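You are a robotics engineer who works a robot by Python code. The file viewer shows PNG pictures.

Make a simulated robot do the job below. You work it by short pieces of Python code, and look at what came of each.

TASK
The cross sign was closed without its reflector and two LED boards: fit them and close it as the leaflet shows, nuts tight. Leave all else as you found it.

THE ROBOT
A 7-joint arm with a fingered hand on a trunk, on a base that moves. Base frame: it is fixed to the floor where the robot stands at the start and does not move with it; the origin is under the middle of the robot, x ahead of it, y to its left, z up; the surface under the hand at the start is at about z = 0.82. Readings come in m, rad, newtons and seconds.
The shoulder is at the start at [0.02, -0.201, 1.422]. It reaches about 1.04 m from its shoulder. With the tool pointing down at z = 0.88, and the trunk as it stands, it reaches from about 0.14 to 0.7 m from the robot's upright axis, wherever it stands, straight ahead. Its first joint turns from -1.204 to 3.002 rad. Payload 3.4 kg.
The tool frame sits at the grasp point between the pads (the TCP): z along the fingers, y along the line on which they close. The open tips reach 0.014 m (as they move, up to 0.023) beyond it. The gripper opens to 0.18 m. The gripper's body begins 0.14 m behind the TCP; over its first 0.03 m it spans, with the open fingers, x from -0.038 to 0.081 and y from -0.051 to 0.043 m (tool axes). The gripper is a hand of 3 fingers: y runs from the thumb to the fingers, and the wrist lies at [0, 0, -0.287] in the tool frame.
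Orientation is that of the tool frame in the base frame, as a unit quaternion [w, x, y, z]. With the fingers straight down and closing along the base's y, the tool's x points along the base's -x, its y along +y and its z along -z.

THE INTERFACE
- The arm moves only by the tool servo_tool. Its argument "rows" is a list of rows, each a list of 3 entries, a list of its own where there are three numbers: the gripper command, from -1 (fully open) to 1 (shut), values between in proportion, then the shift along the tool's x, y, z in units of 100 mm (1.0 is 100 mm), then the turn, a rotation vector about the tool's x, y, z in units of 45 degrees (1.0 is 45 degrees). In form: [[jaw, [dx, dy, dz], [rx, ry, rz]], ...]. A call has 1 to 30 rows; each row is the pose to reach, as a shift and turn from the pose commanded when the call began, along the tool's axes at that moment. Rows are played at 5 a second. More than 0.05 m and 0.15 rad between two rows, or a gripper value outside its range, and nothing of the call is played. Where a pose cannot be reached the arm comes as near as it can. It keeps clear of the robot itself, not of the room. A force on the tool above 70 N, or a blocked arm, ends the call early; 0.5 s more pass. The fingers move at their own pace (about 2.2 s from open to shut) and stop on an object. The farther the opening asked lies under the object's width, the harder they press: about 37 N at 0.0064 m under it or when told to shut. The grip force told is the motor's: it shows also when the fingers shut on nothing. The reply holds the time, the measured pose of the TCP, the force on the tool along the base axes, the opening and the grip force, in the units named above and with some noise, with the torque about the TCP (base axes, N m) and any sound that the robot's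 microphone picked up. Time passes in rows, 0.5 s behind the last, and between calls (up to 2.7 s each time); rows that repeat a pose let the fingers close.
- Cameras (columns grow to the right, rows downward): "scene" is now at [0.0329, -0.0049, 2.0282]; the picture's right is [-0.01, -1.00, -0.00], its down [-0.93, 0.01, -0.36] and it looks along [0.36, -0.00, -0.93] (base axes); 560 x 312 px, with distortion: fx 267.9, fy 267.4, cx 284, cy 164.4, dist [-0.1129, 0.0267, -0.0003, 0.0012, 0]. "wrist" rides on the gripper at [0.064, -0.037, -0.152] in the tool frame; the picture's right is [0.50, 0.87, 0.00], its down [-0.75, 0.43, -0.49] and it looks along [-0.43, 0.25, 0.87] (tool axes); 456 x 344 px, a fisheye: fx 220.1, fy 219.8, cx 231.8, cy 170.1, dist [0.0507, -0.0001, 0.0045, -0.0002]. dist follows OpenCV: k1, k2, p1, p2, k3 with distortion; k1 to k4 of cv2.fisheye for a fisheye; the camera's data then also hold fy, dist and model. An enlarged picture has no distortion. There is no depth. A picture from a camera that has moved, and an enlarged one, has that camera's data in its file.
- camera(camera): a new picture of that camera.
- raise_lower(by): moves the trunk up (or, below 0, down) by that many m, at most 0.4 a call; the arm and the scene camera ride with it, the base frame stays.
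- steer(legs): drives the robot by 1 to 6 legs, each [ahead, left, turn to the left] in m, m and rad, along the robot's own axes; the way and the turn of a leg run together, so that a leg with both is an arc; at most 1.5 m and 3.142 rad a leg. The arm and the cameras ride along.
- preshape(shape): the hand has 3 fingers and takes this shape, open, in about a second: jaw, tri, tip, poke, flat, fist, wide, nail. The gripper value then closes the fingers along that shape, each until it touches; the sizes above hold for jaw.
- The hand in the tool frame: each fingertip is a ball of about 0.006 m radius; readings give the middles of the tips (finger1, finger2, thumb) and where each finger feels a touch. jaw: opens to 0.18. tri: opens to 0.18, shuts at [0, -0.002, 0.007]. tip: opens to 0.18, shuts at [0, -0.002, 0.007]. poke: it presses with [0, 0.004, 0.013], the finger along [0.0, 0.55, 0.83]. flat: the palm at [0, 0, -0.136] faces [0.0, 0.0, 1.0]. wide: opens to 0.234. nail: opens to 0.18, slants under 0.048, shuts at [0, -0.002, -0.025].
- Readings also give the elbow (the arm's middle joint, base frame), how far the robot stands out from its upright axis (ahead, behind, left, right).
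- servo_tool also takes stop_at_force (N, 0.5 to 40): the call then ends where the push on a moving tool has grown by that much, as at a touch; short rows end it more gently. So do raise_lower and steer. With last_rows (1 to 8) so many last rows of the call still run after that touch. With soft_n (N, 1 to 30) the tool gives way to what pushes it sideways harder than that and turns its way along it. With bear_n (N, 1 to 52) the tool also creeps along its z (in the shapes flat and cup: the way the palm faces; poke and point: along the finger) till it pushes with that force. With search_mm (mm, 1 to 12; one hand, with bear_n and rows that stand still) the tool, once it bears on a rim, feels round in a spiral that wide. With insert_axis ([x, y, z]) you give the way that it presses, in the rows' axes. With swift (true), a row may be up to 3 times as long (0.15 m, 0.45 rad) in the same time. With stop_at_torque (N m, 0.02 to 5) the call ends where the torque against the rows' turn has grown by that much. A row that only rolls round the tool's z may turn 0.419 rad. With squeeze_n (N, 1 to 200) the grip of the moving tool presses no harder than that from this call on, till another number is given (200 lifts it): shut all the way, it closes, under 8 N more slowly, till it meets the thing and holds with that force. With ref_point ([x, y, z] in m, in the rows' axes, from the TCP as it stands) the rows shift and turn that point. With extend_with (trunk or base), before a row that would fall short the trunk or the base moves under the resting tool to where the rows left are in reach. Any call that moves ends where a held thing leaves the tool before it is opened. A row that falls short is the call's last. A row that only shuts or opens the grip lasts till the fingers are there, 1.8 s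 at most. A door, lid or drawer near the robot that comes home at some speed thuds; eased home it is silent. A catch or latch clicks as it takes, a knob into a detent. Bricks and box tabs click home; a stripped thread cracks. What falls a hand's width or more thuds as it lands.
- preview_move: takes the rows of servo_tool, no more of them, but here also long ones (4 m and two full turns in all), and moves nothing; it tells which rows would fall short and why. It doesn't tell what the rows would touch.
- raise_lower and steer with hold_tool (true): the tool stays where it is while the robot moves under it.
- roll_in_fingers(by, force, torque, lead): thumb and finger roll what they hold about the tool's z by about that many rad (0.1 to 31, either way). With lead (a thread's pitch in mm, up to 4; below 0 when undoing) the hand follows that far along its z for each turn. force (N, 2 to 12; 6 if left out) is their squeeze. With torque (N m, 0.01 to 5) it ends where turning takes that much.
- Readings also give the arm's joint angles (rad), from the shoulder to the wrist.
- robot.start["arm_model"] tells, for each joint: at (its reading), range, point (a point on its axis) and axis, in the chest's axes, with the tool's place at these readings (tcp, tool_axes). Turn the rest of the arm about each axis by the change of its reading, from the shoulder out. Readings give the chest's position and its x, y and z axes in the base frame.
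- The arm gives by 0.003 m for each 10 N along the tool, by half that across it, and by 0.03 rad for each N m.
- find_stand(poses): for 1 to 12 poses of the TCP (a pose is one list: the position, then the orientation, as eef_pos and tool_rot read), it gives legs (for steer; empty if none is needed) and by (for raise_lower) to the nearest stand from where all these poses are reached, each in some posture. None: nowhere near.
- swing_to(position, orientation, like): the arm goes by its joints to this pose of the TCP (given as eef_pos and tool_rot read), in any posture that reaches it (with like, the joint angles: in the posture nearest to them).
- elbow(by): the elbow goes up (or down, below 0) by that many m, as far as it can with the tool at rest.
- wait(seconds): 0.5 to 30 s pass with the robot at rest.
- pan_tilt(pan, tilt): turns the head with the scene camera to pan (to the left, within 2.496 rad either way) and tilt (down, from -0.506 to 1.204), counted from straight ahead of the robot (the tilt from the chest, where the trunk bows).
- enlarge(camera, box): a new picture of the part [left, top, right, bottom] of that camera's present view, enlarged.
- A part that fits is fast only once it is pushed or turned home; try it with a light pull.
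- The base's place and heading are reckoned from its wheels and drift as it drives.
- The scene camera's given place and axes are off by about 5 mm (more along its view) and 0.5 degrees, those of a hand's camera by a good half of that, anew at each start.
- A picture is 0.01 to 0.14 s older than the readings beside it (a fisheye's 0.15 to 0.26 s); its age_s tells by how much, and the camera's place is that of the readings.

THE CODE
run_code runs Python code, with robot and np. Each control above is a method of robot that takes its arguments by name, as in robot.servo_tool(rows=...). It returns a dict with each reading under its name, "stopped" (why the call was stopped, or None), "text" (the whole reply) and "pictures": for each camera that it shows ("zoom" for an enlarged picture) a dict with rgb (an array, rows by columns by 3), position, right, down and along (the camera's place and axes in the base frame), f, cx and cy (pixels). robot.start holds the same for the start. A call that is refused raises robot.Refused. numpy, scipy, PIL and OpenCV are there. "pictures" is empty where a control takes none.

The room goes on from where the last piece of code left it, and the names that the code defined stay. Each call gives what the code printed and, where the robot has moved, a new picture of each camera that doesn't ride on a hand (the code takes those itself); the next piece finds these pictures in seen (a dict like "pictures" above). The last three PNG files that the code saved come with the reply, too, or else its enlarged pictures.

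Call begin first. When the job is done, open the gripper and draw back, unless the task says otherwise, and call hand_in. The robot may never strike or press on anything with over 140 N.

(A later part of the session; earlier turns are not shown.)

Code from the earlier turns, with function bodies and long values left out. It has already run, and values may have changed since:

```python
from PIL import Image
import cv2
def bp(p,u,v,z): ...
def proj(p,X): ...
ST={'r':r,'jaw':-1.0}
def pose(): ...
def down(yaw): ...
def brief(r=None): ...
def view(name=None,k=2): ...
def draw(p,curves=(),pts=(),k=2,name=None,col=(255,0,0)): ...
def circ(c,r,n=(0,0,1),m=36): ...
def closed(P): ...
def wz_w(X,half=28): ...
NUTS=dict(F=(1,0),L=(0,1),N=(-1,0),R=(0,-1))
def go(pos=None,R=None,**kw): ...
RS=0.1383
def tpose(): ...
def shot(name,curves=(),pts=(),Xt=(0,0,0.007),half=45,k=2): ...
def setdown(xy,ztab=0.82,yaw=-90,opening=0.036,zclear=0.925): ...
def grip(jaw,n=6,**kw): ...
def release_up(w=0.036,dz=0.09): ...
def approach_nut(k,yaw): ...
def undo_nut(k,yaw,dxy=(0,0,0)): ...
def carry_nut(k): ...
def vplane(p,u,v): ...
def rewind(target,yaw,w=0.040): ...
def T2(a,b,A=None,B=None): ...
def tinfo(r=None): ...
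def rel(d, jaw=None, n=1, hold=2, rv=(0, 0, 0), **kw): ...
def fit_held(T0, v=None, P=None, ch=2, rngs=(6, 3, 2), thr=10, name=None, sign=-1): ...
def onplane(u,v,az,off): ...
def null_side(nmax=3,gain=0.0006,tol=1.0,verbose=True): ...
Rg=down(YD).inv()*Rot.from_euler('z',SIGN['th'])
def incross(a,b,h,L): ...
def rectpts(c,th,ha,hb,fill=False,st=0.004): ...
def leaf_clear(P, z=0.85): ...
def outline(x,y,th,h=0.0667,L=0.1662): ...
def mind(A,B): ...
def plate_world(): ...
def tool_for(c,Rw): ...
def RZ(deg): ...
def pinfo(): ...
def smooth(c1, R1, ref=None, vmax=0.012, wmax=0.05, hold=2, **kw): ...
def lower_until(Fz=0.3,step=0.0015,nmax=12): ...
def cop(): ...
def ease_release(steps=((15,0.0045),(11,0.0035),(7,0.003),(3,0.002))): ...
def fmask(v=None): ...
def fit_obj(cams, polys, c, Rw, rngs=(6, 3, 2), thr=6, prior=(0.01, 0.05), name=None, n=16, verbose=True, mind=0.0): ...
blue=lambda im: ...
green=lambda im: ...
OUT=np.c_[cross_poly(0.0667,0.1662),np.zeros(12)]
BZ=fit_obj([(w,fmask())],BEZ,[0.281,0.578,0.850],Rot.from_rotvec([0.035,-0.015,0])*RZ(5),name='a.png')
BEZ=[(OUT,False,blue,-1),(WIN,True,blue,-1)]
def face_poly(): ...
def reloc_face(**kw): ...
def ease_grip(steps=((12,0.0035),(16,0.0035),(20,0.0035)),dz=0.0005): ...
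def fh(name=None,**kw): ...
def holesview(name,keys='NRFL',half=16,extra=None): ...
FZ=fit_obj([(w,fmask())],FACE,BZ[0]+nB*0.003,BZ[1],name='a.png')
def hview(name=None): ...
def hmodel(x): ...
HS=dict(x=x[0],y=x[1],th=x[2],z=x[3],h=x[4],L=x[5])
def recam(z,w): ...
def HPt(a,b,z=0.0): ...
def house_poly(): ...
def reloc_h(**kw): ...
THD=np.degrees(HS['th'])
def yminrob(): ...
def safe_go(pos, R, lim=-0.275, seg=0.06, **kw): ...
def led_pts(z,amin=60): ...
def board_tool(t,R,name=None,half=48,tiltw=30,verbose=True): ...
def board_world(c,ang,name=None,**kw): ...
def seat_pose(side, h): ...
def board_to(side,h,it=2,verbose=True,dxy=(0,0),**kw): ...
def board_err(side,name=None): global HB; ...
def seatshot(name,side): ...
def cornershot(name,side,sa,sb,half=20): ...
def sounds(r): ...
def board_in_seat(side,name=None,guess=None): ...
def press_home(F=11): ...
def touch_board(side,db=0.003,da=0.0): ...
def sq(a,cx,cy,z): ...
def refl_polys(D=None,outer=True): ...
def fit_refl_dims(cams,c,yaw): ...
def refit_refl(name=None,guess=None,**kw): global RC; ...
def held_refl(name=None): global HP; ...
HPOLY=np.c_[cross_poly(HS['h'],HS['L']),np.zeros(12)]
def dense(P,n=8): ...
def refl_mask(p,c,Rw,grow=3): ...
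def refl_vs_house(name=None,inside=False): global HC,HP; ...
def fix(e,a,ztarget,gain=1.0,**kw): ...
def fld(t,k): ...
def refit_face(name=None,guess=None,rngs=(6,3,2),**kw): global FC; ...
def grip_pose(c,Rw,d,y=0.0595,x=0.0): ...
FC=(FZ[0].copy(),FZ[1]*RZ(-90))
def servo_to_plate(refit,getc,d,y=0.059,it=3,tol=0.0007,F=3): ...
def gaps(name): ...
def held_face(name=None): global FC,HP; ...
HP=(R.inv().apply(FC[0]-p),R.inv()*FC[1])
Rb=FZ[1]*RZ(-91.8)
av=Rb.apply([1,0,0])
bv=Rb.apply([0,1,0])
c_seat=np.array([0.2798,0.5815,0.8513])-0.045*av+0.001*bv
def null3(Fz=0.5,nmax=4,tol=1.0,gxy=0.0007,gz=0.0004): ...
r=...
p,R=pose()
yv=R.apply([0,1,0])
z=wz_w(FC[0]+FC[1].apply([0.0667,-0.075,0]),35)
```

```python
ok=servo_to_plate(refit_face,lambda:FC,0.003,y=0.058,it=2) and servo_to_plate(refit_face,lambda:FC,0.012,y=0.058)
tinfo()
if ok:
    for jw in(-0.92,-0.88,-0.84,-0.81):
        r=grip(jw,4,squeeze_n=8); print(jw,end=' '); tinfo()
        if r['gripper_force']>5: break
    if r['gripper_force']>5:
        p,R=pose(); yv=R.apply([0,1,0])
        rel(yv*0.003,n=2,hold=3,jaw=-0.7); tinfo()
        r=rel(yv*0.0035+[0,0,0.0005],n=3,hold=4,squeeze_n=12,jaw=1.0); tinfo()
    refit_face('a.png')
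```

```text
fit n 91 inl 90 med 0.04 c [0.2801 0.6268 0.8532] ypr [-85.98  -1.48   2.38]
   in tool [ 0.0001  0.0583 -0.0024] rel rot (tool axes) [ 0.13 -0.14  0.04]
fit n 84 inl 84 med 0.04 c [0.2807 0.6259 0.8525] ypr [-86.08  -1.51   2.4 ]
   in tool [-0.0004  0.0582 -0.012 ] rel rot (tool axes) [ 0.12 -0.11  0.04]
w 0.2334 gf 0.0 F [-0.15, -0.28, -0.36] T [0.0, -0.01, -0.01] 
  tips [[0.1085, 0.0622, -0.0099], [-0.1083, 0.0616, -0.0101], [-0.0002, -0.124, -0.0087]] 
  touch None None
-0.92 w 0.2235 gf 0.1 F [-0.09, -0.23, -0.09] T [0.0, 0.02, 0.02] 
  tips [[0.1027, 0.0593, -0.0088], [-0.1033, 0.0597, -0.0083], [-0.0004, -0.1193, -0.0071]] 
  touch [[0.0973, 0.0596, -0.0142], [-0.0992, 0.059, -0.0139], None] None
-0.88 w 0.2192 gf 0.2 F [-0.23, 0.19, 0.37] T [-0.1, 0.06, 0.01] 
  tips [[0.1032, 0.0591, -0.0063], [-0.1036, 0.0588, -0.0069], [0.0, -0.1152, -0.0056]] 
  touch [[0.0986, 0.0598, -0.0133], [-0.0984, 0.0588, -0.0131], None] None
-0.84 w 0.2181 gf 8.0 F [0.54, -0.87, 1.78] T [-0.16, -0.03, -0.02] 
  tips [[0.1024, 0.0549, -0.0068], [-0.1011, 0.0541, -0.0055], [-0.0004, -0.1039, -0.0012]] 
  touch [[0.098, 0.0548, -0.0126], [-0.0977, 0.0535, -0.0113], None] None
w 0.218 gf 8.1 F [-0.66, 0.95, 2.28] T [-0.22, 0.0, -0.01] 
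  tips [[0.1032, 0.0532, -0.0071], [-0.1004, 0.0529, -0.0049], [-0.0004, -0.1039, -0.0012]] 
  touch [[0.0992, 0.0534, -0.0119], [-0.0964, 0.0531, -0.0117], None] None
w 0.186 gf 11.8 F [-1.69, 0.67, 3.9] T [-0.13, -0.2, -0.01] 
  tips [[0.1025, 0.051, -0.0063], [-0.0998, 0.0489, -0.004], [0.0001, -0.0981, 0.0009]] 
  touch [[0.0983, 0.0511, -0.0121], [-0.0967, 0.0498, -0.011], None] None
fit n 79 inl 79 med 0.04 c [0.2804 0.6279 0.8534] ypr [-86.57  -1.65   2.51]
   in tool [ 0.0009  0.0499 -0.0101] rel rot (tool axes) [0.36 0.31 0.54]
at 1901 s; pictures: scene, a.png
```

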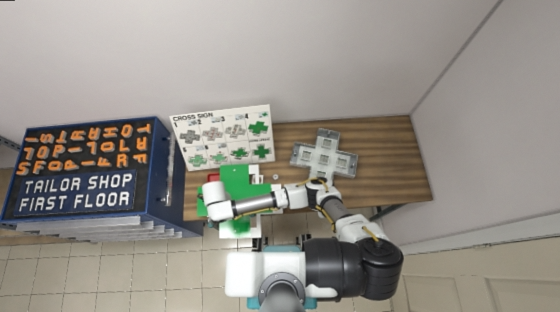

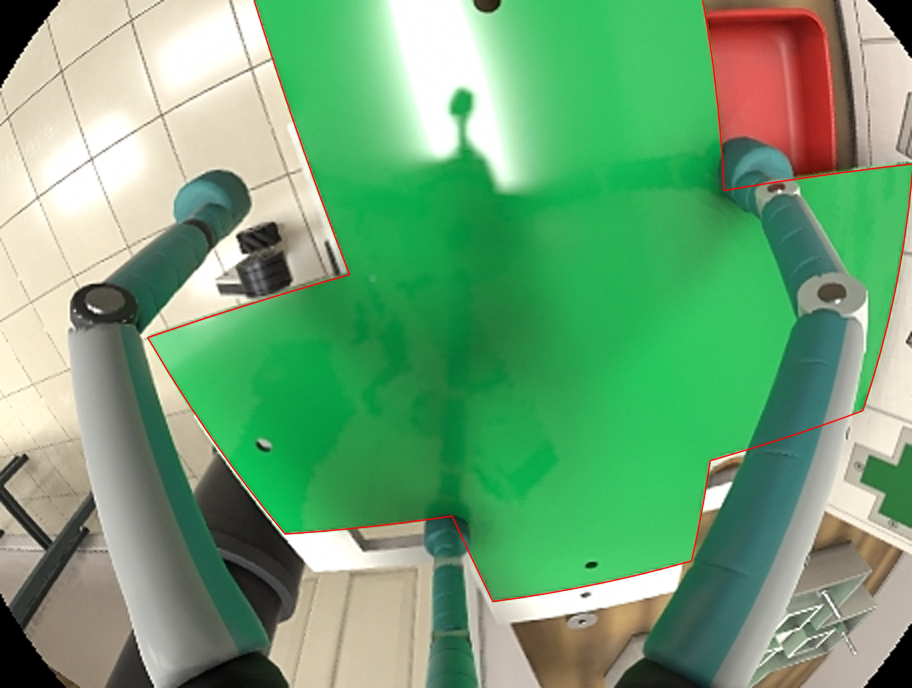

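```python
for n_ in(16,20):
    p,R=pose(); yv=R.apply([0,1,0])
    r=rel(yv*0.003+[0,0,0.0012],n=3,hold=4,squeeze_n=n_,jaw=1.0); tinfo()
null_side(tol=0.9); refit_face()
p,R=pose(); HP=(R.inv().apply(FC[0]-p),R.inv()*FC[1])
for i in range(3):
    r=rel([0,0,0.0025],n=2,hold=3); print(r['eef_pos'],r['mean force'],r['width'],r['gripper_force'],r.get('touch'),sounds(r))
held_face()
Rb=FC[1] if False else FZ[1]*RZ(-91.5)
r=smooth(FC[0]+[0,0,0.006],Rb,HP,vmax=0.003,wmax=0.015); held_face()
r=smooth(FC[0]+[0,0,0.006],Rb,HP,vmax=0.003,wmax=0.015); held_face('a.png')
```

```text
w 0.1834 gf 15.6 F [-1.33, 0.63, 2.45] T [-0.06, -0.08, -0.03] 
  tips [[0.1018, 0.0481, -0.0043], [-0.0999, 0.0463, -0.0043], [0.0003, -0.0909, 0.0026]] 
  touch [[0.0984, 0.0486, -0.0109], [-0.0958, 0.0475, -0.0102], None] None
w 0.1797 gf 19.9 F [-0.98, 0.57, 1.01] T [-0.07, -0.03, 0.01] 
  tips [[0.1021, 0.0455, -0.0055], [-0.099, 0.0438, -0.0028], [0.0001, -0.085, 0.0034]] 
  touch [[0.0976, 0.0463, -0.0107], [-0.0959, 0.0441, -0.01], None] None
w 0.1797 gf 20.2 F [-0.53, -0.25, 1.43] T [-0.1, -0.08, -0.02] 
  tips [[0.1021, 0.0455, -0.0055], [-0.099, 0.0438, -0.0028], [0.0001, -0.085, 0.0034]] 
  touch [[0.0977, 0.0463, -0.0109], [-0.0961, 0.0438, -0.0096], None] None
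   [0.2465, 0.656, 0.8432]
fit n 77 inl 77 med 0.03 c [0.2813 0.6269 0.8519] ypr [-86.72  -1.54   2.52]
   in tool [ 0.0012  0.0454 -0.0088] rel rot (tool axes) [0.1  0.47 0.69]
[0.2452, 0.657, 0.8456] [-0.17, -0.17, -1.92] 0.1795 20.1 [[0.0985, 0.0461, -0.0101], [-0.0955, 0.0438, -0.0089], None] []
[0.2453, 0.6561, 0.8478] [-0.16, -0.09, -2.22] 0.1797 19.9 [[0.098, 0.0461, -0.0096], [-0.0962, 0.0445, -0.0087], None] []
[0.2448, 0.6588, 0.8495] [-0.34, 0.23, -2.55] 0.1797 19.7 [[0.0984, 0.0461, -0.0099], [-0.0964, 0.0441, -0.0089], None] []
held [ 0.002   0.0446 -0.0087] rel [1.55 0.41 0.82] | world [0.2796 0.6306 0.8577] [-86.85  -0.38   3.8 ] F [0.52, 0.0, -2.65] w 0.1797 19.9 [[0.0981, 0.0463, -0.0104], [-0.0967, 0.0442, -0.0084], None]
held [ 0.0018  0.0447 -0.0087] rel [2.61 0.45 0.87] | world [0.2792 0.6288 0.8643] [-86.43  -1.04   3.56] F [0.06, -0.04, -2.32] w 0.1797 20.2 [[0.0996, 0.0462, -0.01], [-0.0966, 0.043, -0.0089], None]
held [ 0.002   0.0445 -0.0087] rel [2.4  0.4  0.85] | world [0.2787 0.6289 0.8707] [-86.31  -1.96   2.49] F [0.27, -0.12, -2.67] w 0.1797 20.5 [[0.0992, 0.0456, -0.0094], [-0.0959, 0.0446, -0.0096], None]
at 1924 s; pictures: scene, a.png
```

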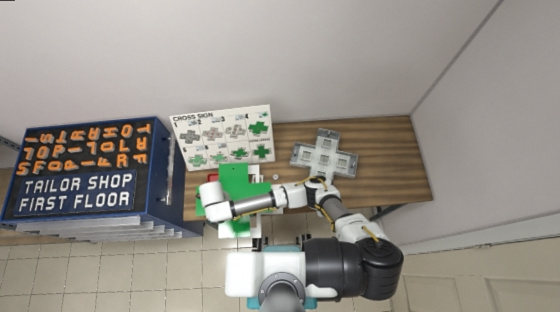

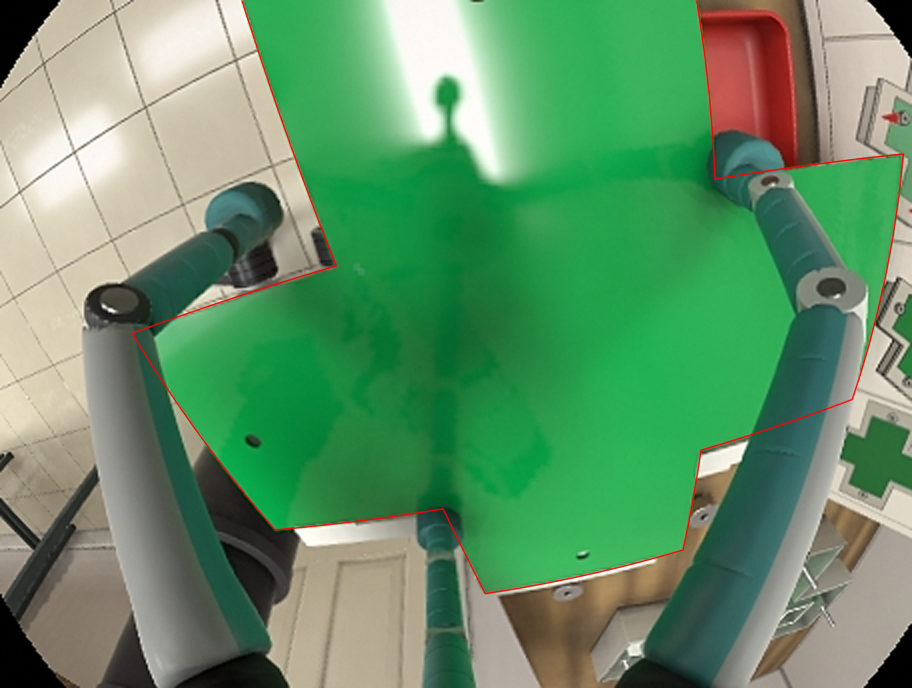

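```python
r=smooth([0.279,0.605,0.925],RZ(-86),HP,vmax=0.01,hold=0)
r=smooth([0.29,0.40,0.925],RZ(-85),HP,hold=1); held_face()
r=smooth([0.36,0.30,0.925],RZ(-40),HP,hold=2); v=held_face('a.png'); brief()
def plate_mask(p,c,Rw,grow=3,th=0.003):
    m=np.zeros((344,456),np.uint8)
    for z in(0,-th):
        uv=proj(p,dense(Rw.apply(OUT+[0,0,z])+c,16)); cv2.fillPoly(m,[np.round(uv).astype(np.int32)],1)
    return cv2.dilate(m,np.ones((2*grow+1,2*grow+1),np.uint8))
print(OUT[:2])
m=v[1]|plate_mask(v[0],*FC)
hc,hR=fit_obj([(v[0],m)],[(HPOLY,False,blue,-1)],np.array([HS['x'],HS['y'],HS['z']]),RZ(THD),thr=8,rngs=(4,2,2),prior=(0.003,0.005),name='b.png')
```

```text
held [ 0.0019  0.0446 -0.0086] rel [2.46 0.45 0.84] | world [0.2915 0.4009 0.9249] [-84.66   0.12   0.09] F [0.35, -0.02, -2.59] w 0.1798 20.3 [[0.0988, 0.0464, -0.0095], [-0.0962, 0.0438, -0.0093], None]
held [ 0.0017  0.0447 -0.0083] rel [2.64 0.46 0.9 ] | world [0.3588 0.2979 0.927 ] [-40.22  -0.02   0.11] F [-0.13, 0.27, -2.32] w 0.1798 19.6 [[0.0983, 0.0464, -0.0108], [-0.0964, 0.0442, -0.0077], None]
t 1942.2 pos [0.3149 0.2918 0.9166] ypr [-84.3  -2.7  -0.1] F [1.2, -0.1, -1.9] T [0.0, 0.11, 0.0] w 0.1798 gf 19.6 stop None
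   q [0.965, 0.853, -1.696, 2.368, 0.822, -1.475, 1.478] elbow [0.2084, -0.0526, 1.2572] out [0.414, 0.277, 0.269, 0.547]
   > mean force: [-0.13, 0.27, -2.32]
   > touch: [[0.0983, 0.0464, -0.0108], [-0.0964, 0.0442, -0.0077], -]
[[ 0.1662 -0.0667  0.    ]
 [ 0.1662  0.0667  0.    ]]
fit n 5 inl 5 med 0.07 c [0.4741 0.2153 0.8629] ypr [-13.08   0.    -0.03]
at 1943 s; pictures: scene, a.png, b.png
```

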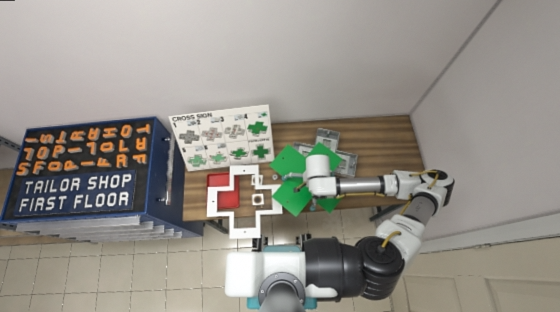

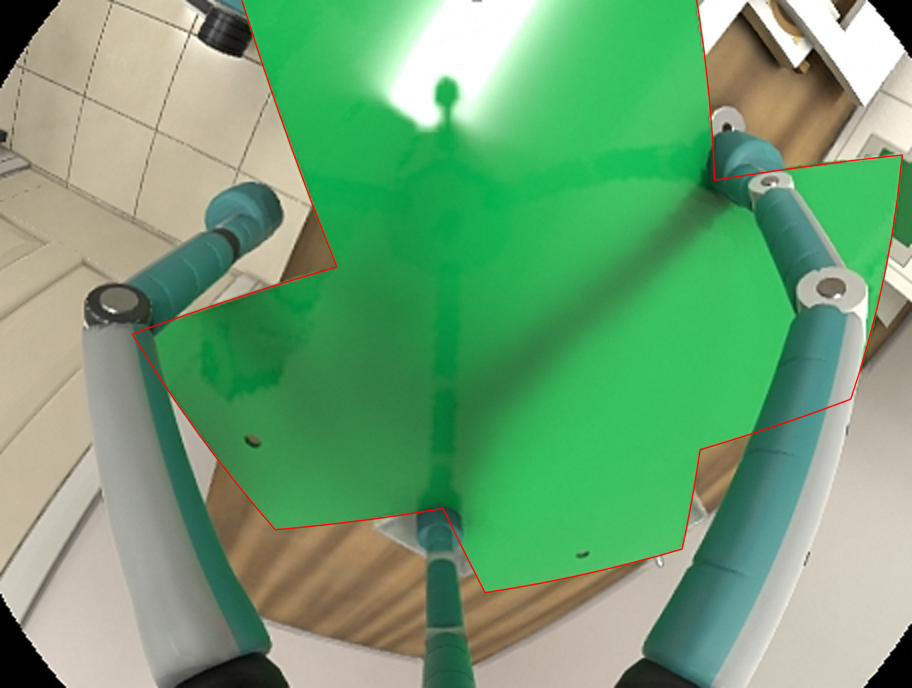

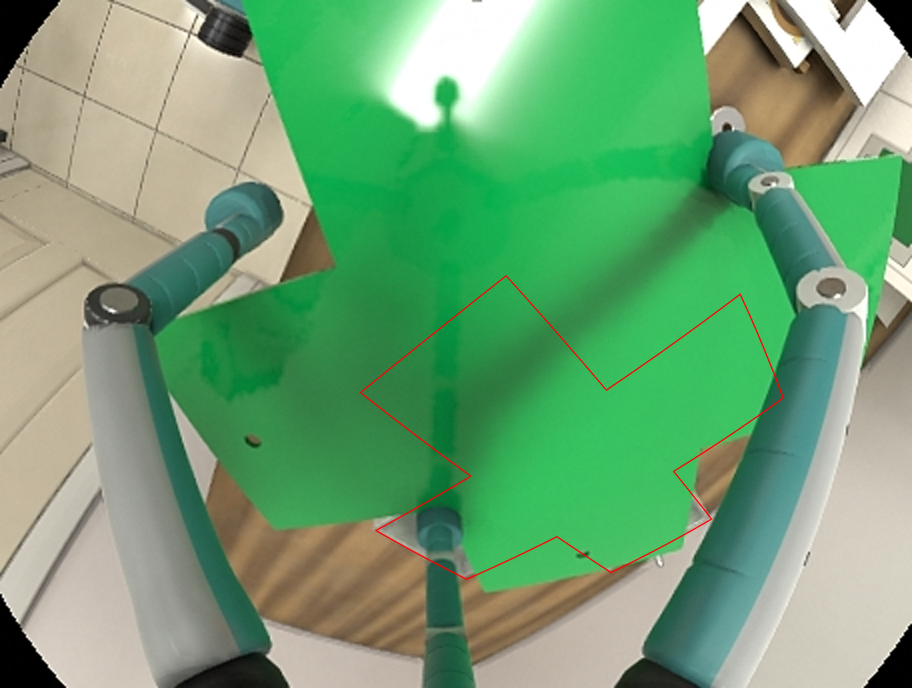

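```python
CT_=np.array([0.4747,0.2157]); YT=-13.2
r=smooth([*CT_,0.925],RZ(YT),HP,hold=1); held_face()
r=smooth([*CT_,0.899],RZ(YT),HP,vmax=0.005,hold=2,stop_at_force=2.5); v=held_face('a.png'); brief()
def studs_read(c=None,yaw=None):
    c=CT_ if c is None else c; yaw=YT if yaw is None else yaw
    return {k:np.r_[c,0]+RZ(yaw).apply(np.r_[RS*np.array(NUTS[k]),0]) for k in 'NRFL'}
def holes2(name,zt=0.8898,half=12,hr=0.0041,keys='NLRF',th=0.003):
    ims=[]; out={}; S=studs_read(); p,R=pose(); c,Rw=plate_world(); nz=Rw.apply([0,0,1])
    for k in keys:
        X=c+Rw.apply(np.r_[RS*np.array(NUTS[k]),0]); z=wz_w(X,half); out[k]=z
        ims.append(draw(z,[circ(X,hr,nz),(circ(S[k]+[0,0,zt],0.003),(0,255,255))],[],k=1))
    Image.fromarray(np.vstack([np.hstack(ims[:2]),np.hstack(ims[2:])]) if len(ims)==4 else np.hstack(ims)).save(name); return out
HZ=holes2('b.png'); print(RS,NUTS)
```

```text
held [ 0.0017  0.0448 -0.0082] rel [2.72 0.5  0.9 ] | world [0.4764 0.2164 0.9246] [-13.12   0.38  -0.14] F [-0.04, 0.22, -2.66] w 0.1798 20.1 [[0.0986, 0.0458, -0.0095], [-0.0955, 0.044, -0.0082], None]
held [ 0.0016  0.0448 -0.0081] rel [2.71 0.51 0.91] | world [0.4742 0.2156 0.8999] [-13.2   -0.34  -0.25] F [0.1, 0.19, -2.36] w 0.1797 20.0 [[0.0983, 0.0465, -0.0097], [-0.0959, 0.0445, -0.0081], None]
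t 1954.4 pos [0.4378 0.1901 0.8896] ypr [-57.3  -2.9   0.8] F [0.8, -0.1, -3.0] T [-0.07, 0.06, 0.01] w 0.1797 gf 20.0 stop None
   q [1.094, 0.949, -1.688, 2.03, 1.031, -1.23, 0.614] elbow [0.2042, -0.0818, 1.2994] out [0.573, 0.277, 0.269, 0.574]
   > mean force: [0.1, 0.19, -2.36]
   > touch: [[0.0983, 0.0465, -0.0097], [-0.0959, 0.0445, -0.0081], -]
0.1383 {'F': (1, 0), 'L': (0, 1), 'N': (-1, 0), 'R': (0, -1)}
at 1958 s; pictures: scene, a.png, b.png
```

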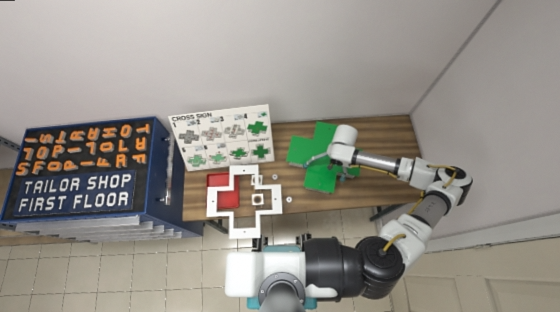

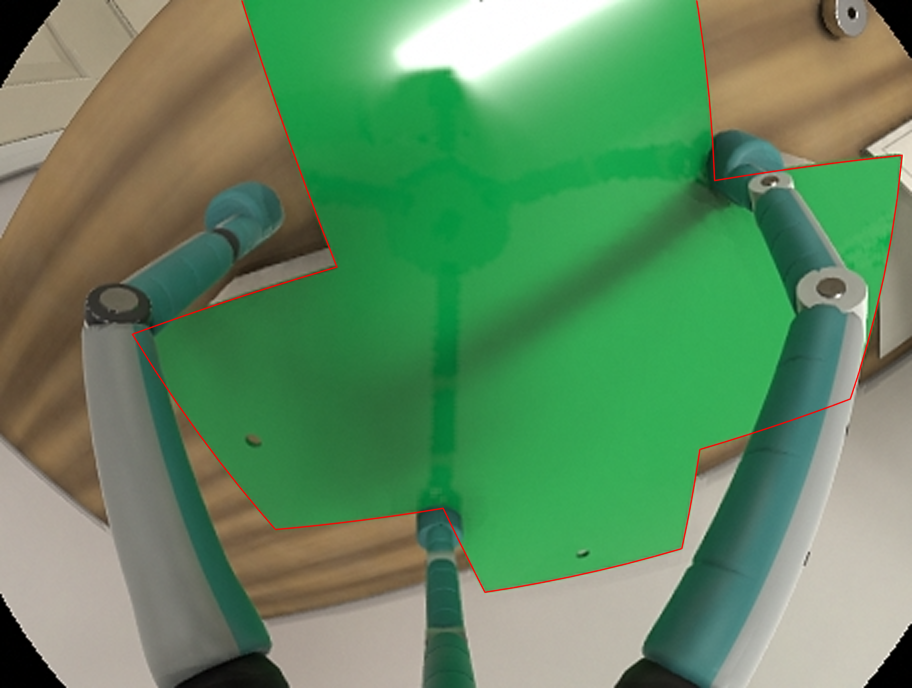

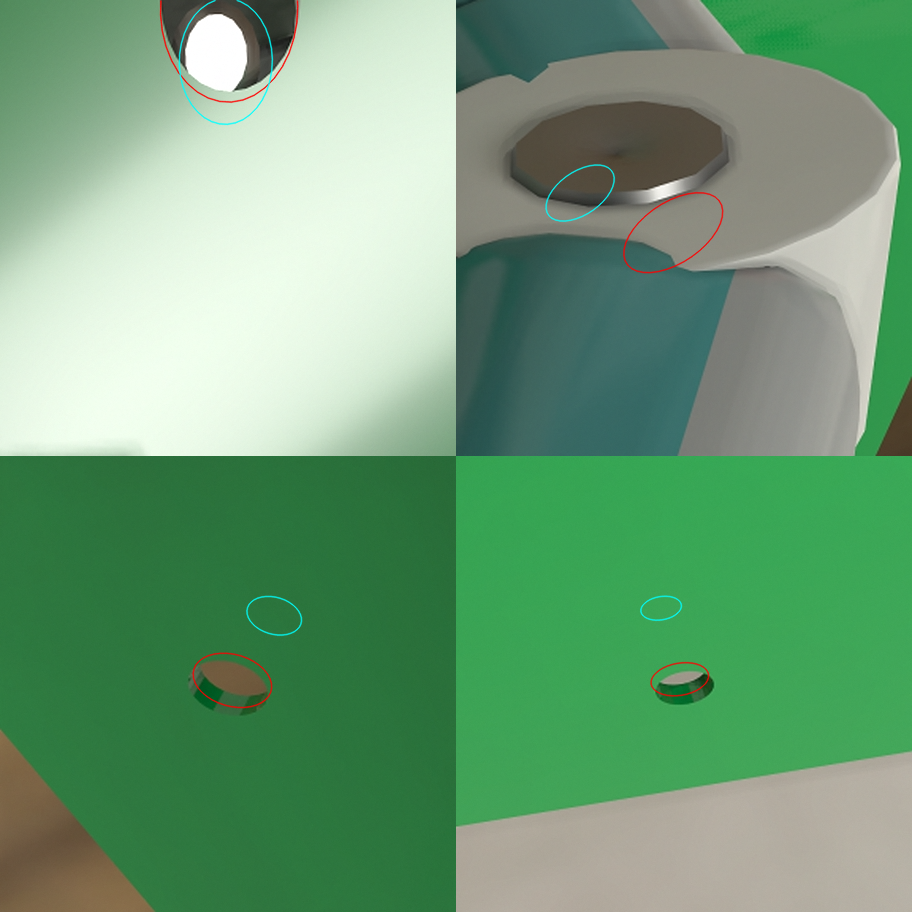

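```python
RS=0.139
r=smooth([*CT_,0.8948],RZ(YT),HP,vmax=0.002,hold=3,stop_at_force=2); v=held_face()
HZ=holes2('a.png',keys='NRF',half=9)
def hcorners(name,half=14):
    ims=[]; out=[]; hb=lambda a,b,z: np.r_[CT_,z]+RZ(YT).apply([a,b,0])
    for a_,b_ in((-HS['h'],-HS['L']),(-HS['h'],HS['L']),(-HS['h'],-0.08)):
        X=hb(a_,b_,0.8215); z=wz_w(X,half); out.append(z)
        cv=[closed(RZ(YT).apply(HPOLY)+np.r_[CT_,0.8215]),np.array([X,X+[0,0,0.04]])]
        ims.append(draw(z,cv,k=1))
    Image.fromarray(np.hstack(ims)).save(name); return out
HCZ=hcorners('b.png')
```

```text
held [ 0.0015  0.0449 -0.0081] rel [2.71 0.52 0.92] | world [0.4746 0.2149 0.8936] [-13.3   -0.04   0.18] F [0.2, 0.11, -2.45] w 0.1797 19.8 [[0.0987, 0.0454, -0.0097], [-0.0962, 0.0441, -0.0076], None]
at 1969 s; pictures: scene, a.png, b.png
```

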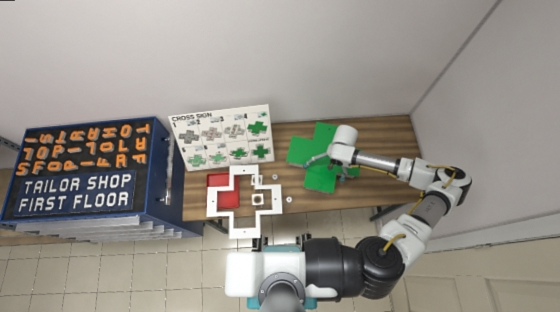

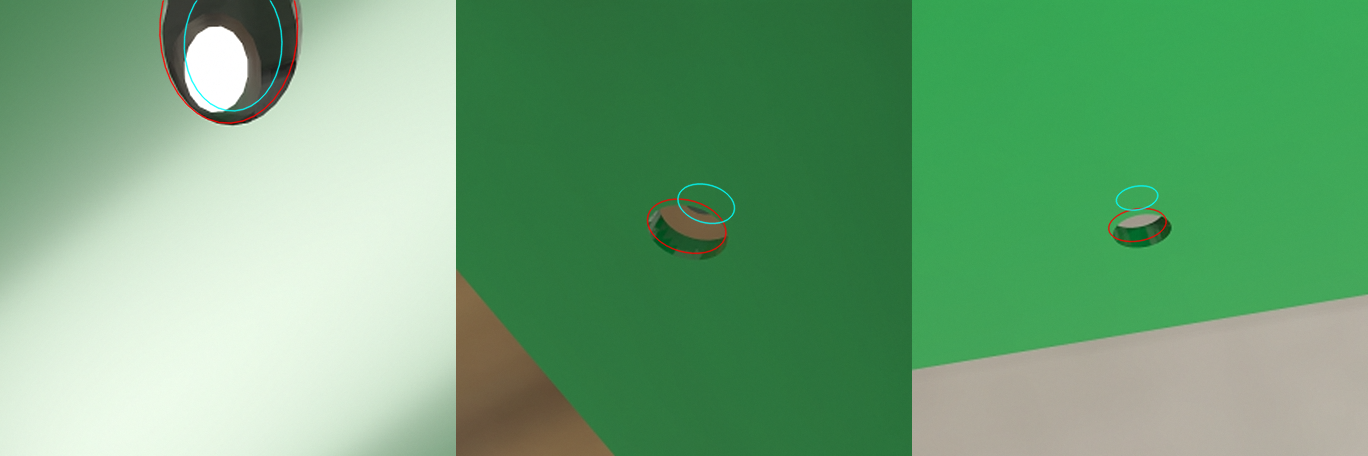

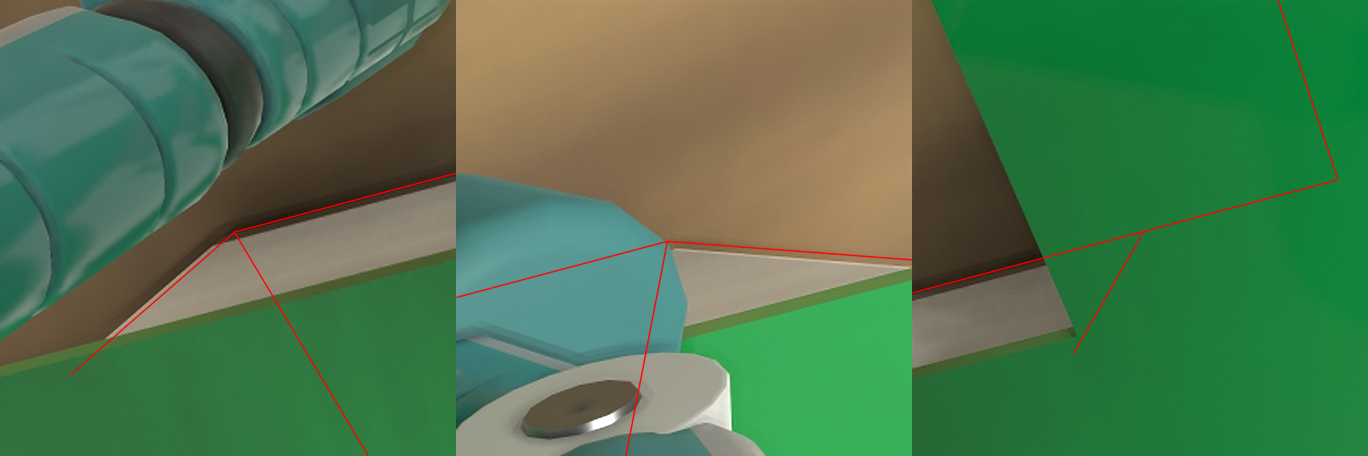

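```python
c,Rw=plate_world()
def loc(X): return (Rw.inv().apply(np.array(X)-c)*1000).round(2)
print('N stud',loc(bp(HZ['N'],216,69,0.8895)),'N hole',loc(bp(HZ['N'],231,33,c[2])))
for z0 in(0.8205,0.8215,0.8235):
    print(z0,'R corner',loc(bp(HCZ[0],214,246,z0)),'L corner',loc(bp(HCZ[1],219,249,z0)),'L edge',loc(bp(HCZ[1],454,268,z0)),'R edge',loc(bp(HCZ[2],130,265,z0)))
print('cam',loc(HCZ[0]['position']))
print('R stud bit',loc(bp(HZ['R'],698-456,210,0.8895)),'R hole',loc(bp(HZ['R'],688-456,233,c[2])),'F hole',loc(bp(HZ['F'],1141-912,230,c[2])))
```

```text
N stud [-138.36   -0.67   -4.11] N hole [-138.86    0.13   -0.01]
0.8205 R corner [ -52.86 -157.    -72.59] L corner [-53.42 155.63 -73.61] L edge [-44.55 182.78 -73.7 ] R edge [-53.23 -93.85 -72.8 ]
0.8215 R corner [ -53.13 -156.33  -71.59] L corner [-53.69 154.82 -72.61] L edge [-44.86 181.84 -72.69] R edge [-53.5  -93.48 -71.8 ]
0.8235 R corner [ -53.66 -155.    -69.6 ] L corner [-54.22 153.2  -70.6 ] L edge [-45.48 179.96 -70.69] R edge [-54.03 -92.74 -69.8 ]
cam [-109.6   -15.62  138.14]
R stud bit [   1.02 -139.79   -3.64] R hole [   0.63 -138.95    0.45] F hole [140.5    0.44   0.01]
at 1969 s; pictures: none, as the robot has not moved
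```

```python
r=rel(Rw.apply([0.0005,-0.0008,0])*[1,1,0],rv=(0,0,np.radians(0.08)),n=1,hold=2)
for i in range(5):
    r=rel([0,0,-0.0012],n=1,hold=3); F=r['mean force']; print(r['eef_pos'],F,r['ft_torque'],sounds(r))
    if F[2]>-1.0 or r['stopped']: break
held_face(); HZ=holes2('a.png',keys='NRF',half=9)
```

```text
[0.4378, 0.1881, 0.882] [-0.29, 0.09, -2.73] [-0.07, 0.11, 0.01] []
[0.4395, 0.1883, 0.8817] [-0.35, -0.02, -2.25] [-0.08, 0.1, -0.02] []
[0.4385, 0.1889, 0.8799] [0.08, 0.23, -2.62] [-0.08, 0.1, -0.03] []
[0.4385, 0.1888, 0.8795] [0.58, 0.18, -2.52] [-0.06, 0.1, 0.02] []
[0.4383, 0.1884, 0.8776] [-0.05, 0.06, -2.63] [-0.08, 0.12, -0.01] []
held [ 0.0016  0.0448 -0.0081] rel [2.7  0.52 0.92] | world [0.4748 0.2138 0.888 ] [-13.15  -0.1    0.29] F [-0.36, 0.04, -2.49] w 0.1797 20.3 [[0.0982, 0.0464, -0.0097], [-0.095, 0.0437, -0.0078], None]
at 1982 s; pictures: scene, a.png
```

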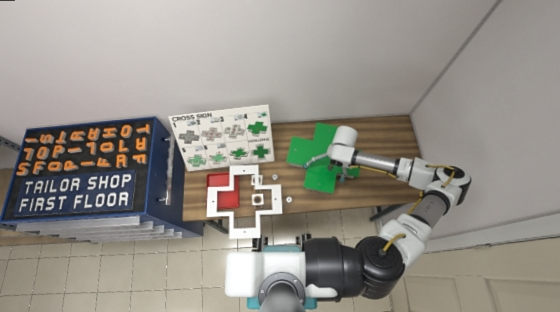

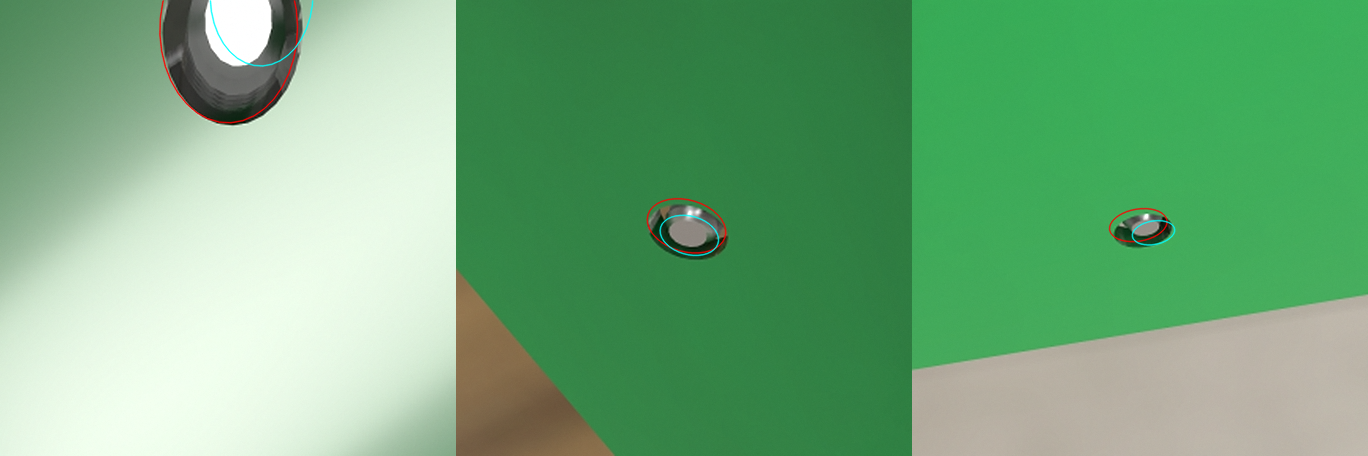

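```python
for i in range(20):
    c,_=plate_world()
    r=rel([0,0,-0.0025 if c[2]>0.869 else -0.0012],n=1,hold=3); F=r['mean force']; print(plate_world()[0],F,r['ft_torque'],sounds(r))
    if F[2]>0.0 or r['stopped']: break
    if np.hypot(*F[:2])>1.2: null_side(tol=0.8,verbose=False)
held_face('a.png'); tinfo()
```

```text
[0.475  0.214  0.8851] [-0.02, 0.08, -2.68] [-0.06, 0.07, 0.01] []
[0.4753 0.2149 0.8817] [-0.09, -0.08, -2.26] [-0.09, 0.07, -0.01] []
[0.4748 0.2148 0.8813] [0.25, -0.22, -2.46] [-0.01, 0.06, 0.01] []
[0.4749 0.216  0.8776] [-0.28, -0.41, -2.81] [-0.09, 0.09, -0.01] []
[0.4752 0.2142 0.8765] [-0.09, 0.16, -2.16] [-0.06, 0.08, 0.02] []
[0.4751 0.2159 0.8727] [-0.46, 0.0, -2.69] [-0.06, 0.06, -0.02] []
[0.4744 0.2157 0.8694] [-0.22, 0.04, -2.35] [-0.07, 0.1, 0.0] []
[0.4751 0.215  0.8679] [0.17, 0.12, -2.36] [-0.09, 0.12, -0.03] []
[0.4766 0.214  0.8656] [0.17, 0.24, -2.52] [-0.03, 0.11, 0.0] []
[0.4751 0.2148 0.8643] [-0.19, 0.25, -2.57] [-0.09, 0.11, 0.0] []
[0.4764 0.2146 0.8639] [-0.17, -0.01, -2.4] [-0.07, 0.07, -0.01] []
[0.4761 0.2143 0.8635] [0.24, 0.06, -1.83] [-0.1, 0.05, -0.01] []
[0.476  0.2143 0.8635] [-0.29, -0.29, 0.0] [-0.01, 0.0, 0.01] []
[0.476  0.2143 0.8635] [0.32, -0.36, 0.23] [-0.02, 0.0, -0.02] []
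held [ 0.0014  0.0449 -0.0083] rel [3.13 0.44 0.94] | world [0.4761 0.2142 0.8636] [-13.22   0.01   0.14] F [-0.17, -0.78, 0.39] w 0.1798 20.1 [[0.0997, 0.0457, -0.0101], [-0.0958, 0.0439, -0.0084], None]
w 0.1798 gf 20.1 F [-0.17, -0.78, 0.39] T [0.0, 0.02, -0.03] 
  tips [[0.1021, 0.0455, -0.0055], [-0.0989, 0.0433, -0.0031], [0.0001, -0.085, 0.0034]] 
  touch [[0.0997, 0.0457, -0.0101], [-0.0958, 0.0439, -0.0084], None] None
at 2004 s; pictures: scene, a.png
```

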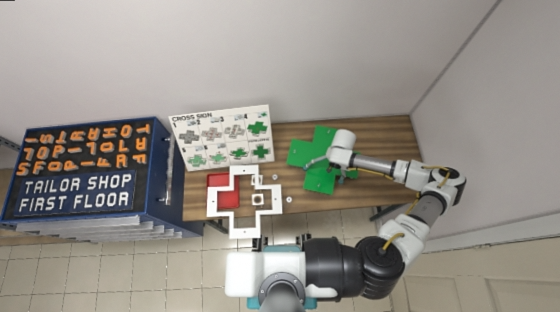

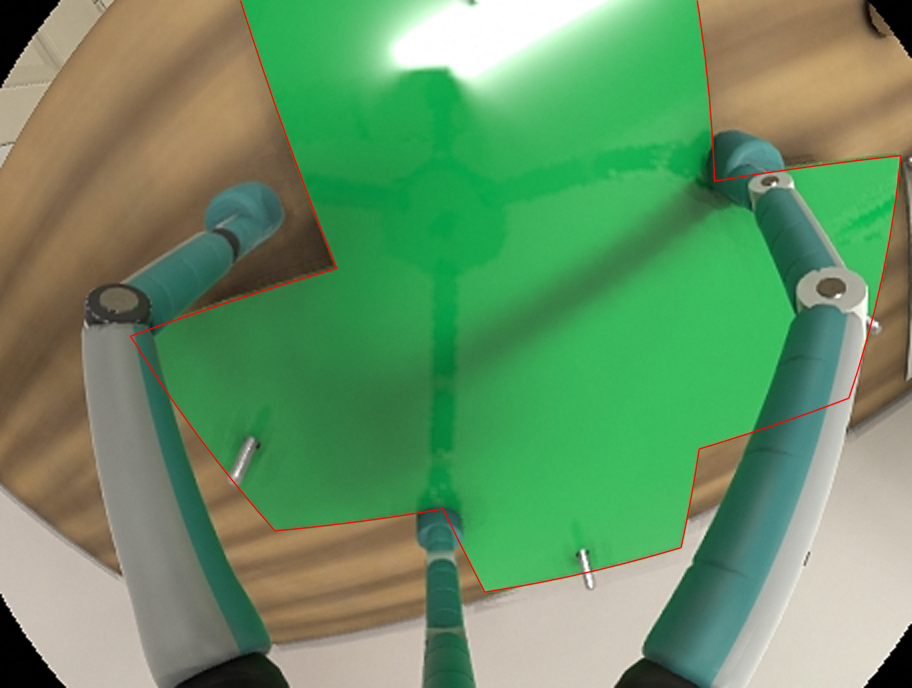

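```python
ease_release()
refit_face()
r=rel([0,0,0.02],n=5,hold=1,stop_at_force=3); print(r['stopped'])
r=rel([0,0,0.065],n=4,hold=2)
refit_face('a.png'); FS=FC; brief()
```

```text
w 0.1836 gf 14.6 F [1.51, 0.24, 0.84] T [-0.02, -0.05, -0.02] 
  tips [[0.1019, 0.0491, -0.0051], [-0.0991, 0.0459, -0.0024], [-0.0002, -0.0918, 0.0034]] 
  touch [[0.0983, 0.0489, -0.0103], [-0.0963, 0.0456, -0.0086], None] None
w 0.1859 gf 10.7 F [1.23, 0.76, 1.36] T [-0.03, 0.0, -0.03] 
  tips [[0.1028, 0.0511, -0.006], [-0.0995, 0.0483, -0.0036], [0.0, -0.0989, 0.0012]] 
  touch [[0.0992, 0.0509, -0.011], [-0.0962, 0.0478, -0.0088], None] None
w 0.2182 gf 7.0 F [1.49, 0.38, -0.24] T [-0.04, 0.03, -0.03] 
  tips [[0.1029, 0.0552, -0.0071], [-0.0996, 0.0519, -0.0038], [0.0004, -0.1052, -0.0006]] 
  touch [[0.0994, 0.0539, -0.011], [-0.0968, 0.0524, -0.0099], None] None
w 0.2187 gf 3.6 F [0.57, 0.61, -1.31] T [-0.14, 0.05, -0.01] 
  tips [[0.1029, 0.0582, -0.0073], [-0.1, 0.0551, -0.0054], [0.0, -0.1113, -0.0041]] 
  touch [[0.1003, 0.0576, -0.012], [-0.096, 0.0547, -0.0097], None] None
w 0.233 gf 0.0 F [-0.21, 0.13, -0.57] T [0.04, -0.05, 0.02] 
  tips [[0.1077, 0.0619, -0.01], [-0.1069, 0.0615, -0.01], [-0.0001, -0.1249, -0.0101]] 
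  touch None None
fit n 79 inl 79 med 0.05 c [0.4744 0.2138 0.864 ] ypr [-13.04   0.06  -0.03]
   in tool [ 0.0015  0.0578 -0.009 ] rel rot (tool axes) [3.16 0.39 0.75]
None
fit n 122 inl 122 med 0.04 c [0.4746 0.2149 0.8632] ypr [-13.02   0.21   0.01]
   in tool [0.0021 0.0526 0.0751] rel rot (tool axes) [3.21 0.4  0.73]
t 2018.8 pos [0.428  0.1829 0.9355] ypr [-57.3  -2.7   1.4] F [-0.6, -0.9, -0.2] T [0.0, 0.02, 0.03] w 0.2329 gf 0.1 stop None
   q [1.166, 1.021, -1.676, 2.133, 1.098, -1.278, 0.614] elbow [0.1915, -0.0972, 1.3269] out [0.583, 0.277, 0.269, 0.59]
   > mean force: [0.27, -0.31, -0.26]
at 2019 s; pictures: scene, a.png
```

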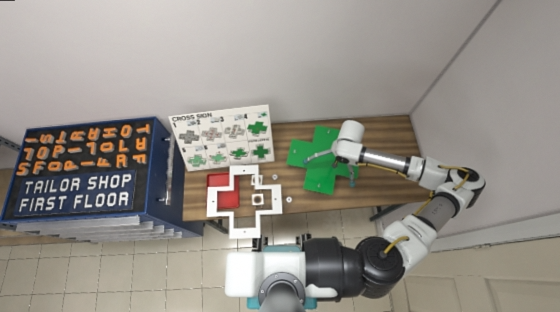

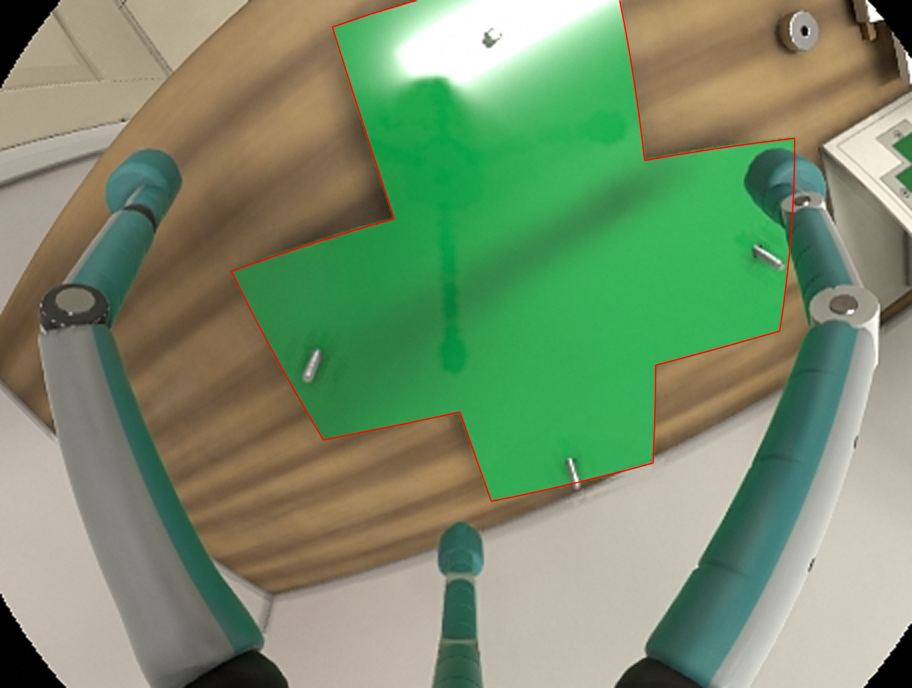

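```python
go([0.33,0.36,0.94],down(-100),quiet=True,it=0)
go([0.238,0.615,0.895],down(-131),quiet=True,it=0); brief()
def refit_bez(name=None,guess=None,rngs=(6,3,2),**kw):
    global BC
    v=hview(); g=guess or BC; BC=fit_obj([v],BEZ,g[0],g[1],name=name,thr=6,rngs=rngs,**kw)
    p,R=pose(); print('   in tool',R.inv().apply(BC[0]-p),'rel rot (tool axes)',np.degrees((R.inv()*BC[1]*Rg.inv()).as_rotvec()).round(2)); return v
BC=(np.array([0.276,0.583,0.8485]),BZ[1]*RZ(-91.5)); v=refit_bez('a.png',rngs=(8,5,3,2)); view('b.png');
```

```text
t 2024.3 pos [0.2378 0.6148 0.8925] ypr [-131.1    0.2   -0.2] F [0.3, 0.3, -0.1] T [0.01, 0.01, -0.02] w 0.2329 gf 0.0 stop None
   q [0.801, -0.014, -1.677, 1.89, 0.812, -1.73, 2.597] elbow [0.2594, 0.2541, 1.1486] out [0.398, 0.275, 0.299, 0.269]
   > joints allow a turn about the tool's z of: [0.873, -6.109]
fit n 134 inl 119 med 0.1 c [0.2773 0.5824 0.8475] ypr [-87.3   -1.46   2.25]
   in tool [0.0018 0.0512 0.045 ] rel rot (tool axes) [0.31 2.86 1.25]
at 2025 s; pictures: scene, a.png, b.png
```

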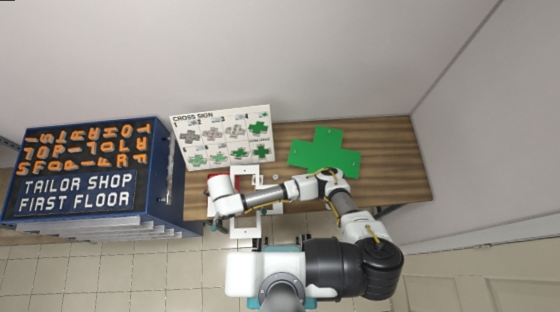

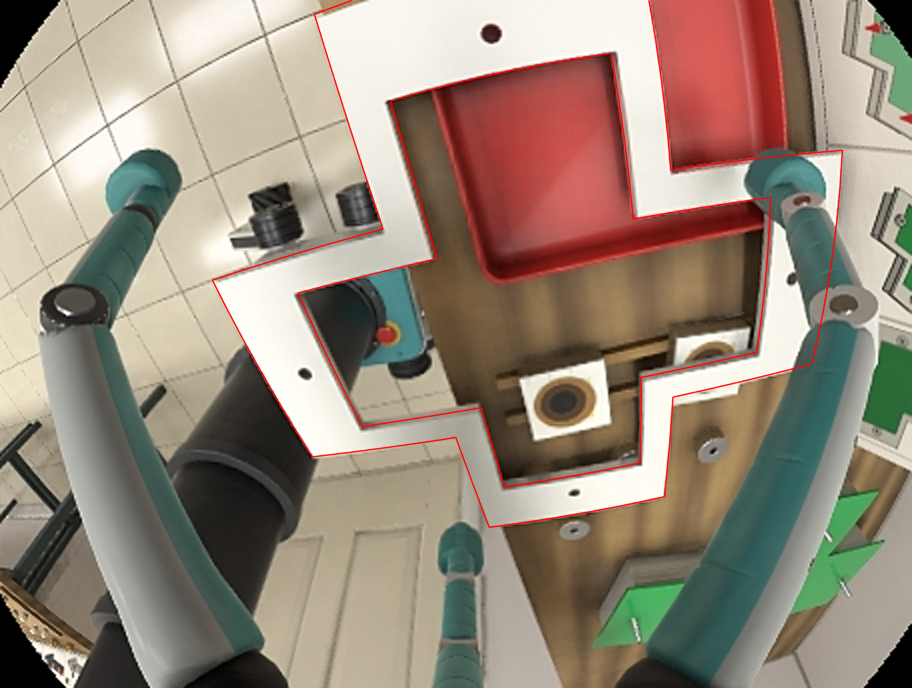

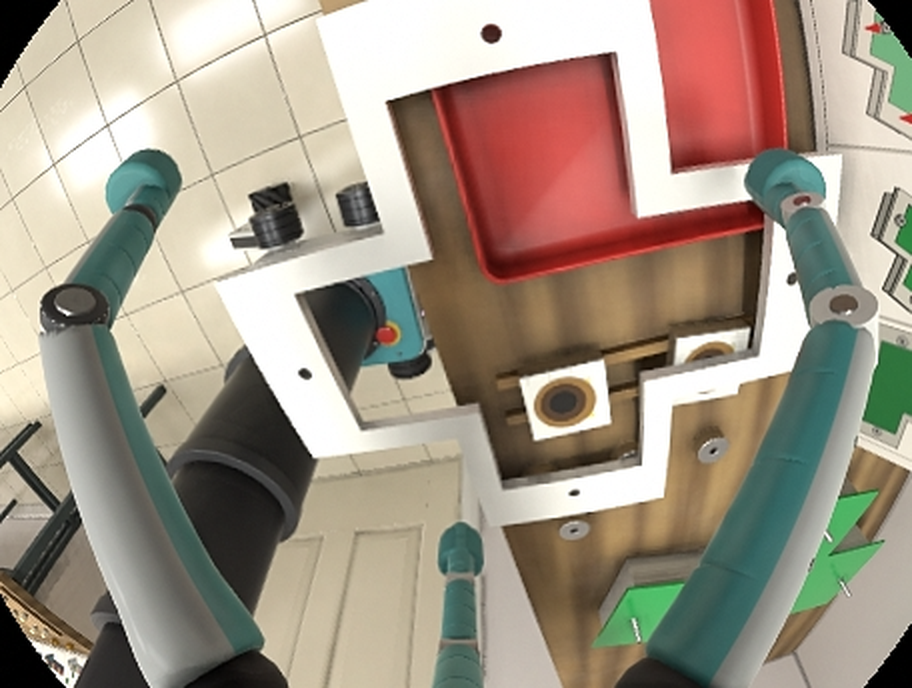

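```python
def refit_bez(name=None,guess=None,rngs=(4,3,2),thr=14,**kw):
    global BC
    v=hview(); g=guess or BC; BC=fit_obj([v],BEZ,g[0],g[1],name=name,thr=thr,rngs=rngs,**kw)
    p,R=pose(); print('   in tool',R.inv().apply(BC[0]-p),'rel rot (tool axes)',np.degrees((R.inv()*BC[1]*Rg.inv()).as_rotvec()).round(2)); return v
refit_bez()
ok=servo_to_plate(refit_bez,lambda:BC,-0.012,y=0.058,it=1) and servo_to_plate(refit_bez,lambda:BC,-0.001,y=0.058,it=2)
refit_bez('a.png'); tinfo()
ims=[]
for a_,b_ in((-0.0667,-0.0667),(-0.0667,0.0667),(0.0667,-0.0667)):
    z=wz_w(BC[0]+BC[1].apply([a_,b_,0]),22); ims.append(draw(z,[closed(BC[1].apply(OUT)+BC[0])],k=1))
Image.fromarray(np.hstack(ims)).save('b.png')
```

```text
fit n 131 inl 116 med 0.14 c [0.2773 0.5825 0.848 ] ypr [-87.28  -1.53   2.21]
   in tool [0.002  0.0509 0.0445] rel rot (tool axes) [0.34 2.92 1.23]
fit n 108 inl 100 med 0.12 c [0.2775 0.5831 0.849 ] ypr [-87.29  -1.46   2.38]
   in tool [-0.0002  0.059   0.0123] rel rot (tool axes) [-0.08 -0.15  0.12]
fit n 106 inl 97 med 0.11 c [0.2776 0.5824 0.8482] ypr [-87.39  -1.52   2.3 ]
   in tool [-0.0002  0.0574  0.0008] rel rot (tool axes) [-0.07 -0.13  0.11]
fit n 104 inl 93 med 0.11 c [0.2776 0.5825 0.8484] ypr [-87.39  -1.53   2.31]
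   in tool [-0.0002  0.0574  0.0007] rel rot (tool axes) [-0.07 -0.12  0.11]
w 0.2329 gf 0.1 F [0.27, 0.13, -0.2] T [-0.04, 0.01, 0.02] 
  tips [[0.1081, 0.0627, -0.0106], [-0.1069, 0.0615, -0.01], [-0.0001, -0.1249, -0.0101]] 
  touch None None
at 2031 s; pictures: scene, a.png, b.png
```

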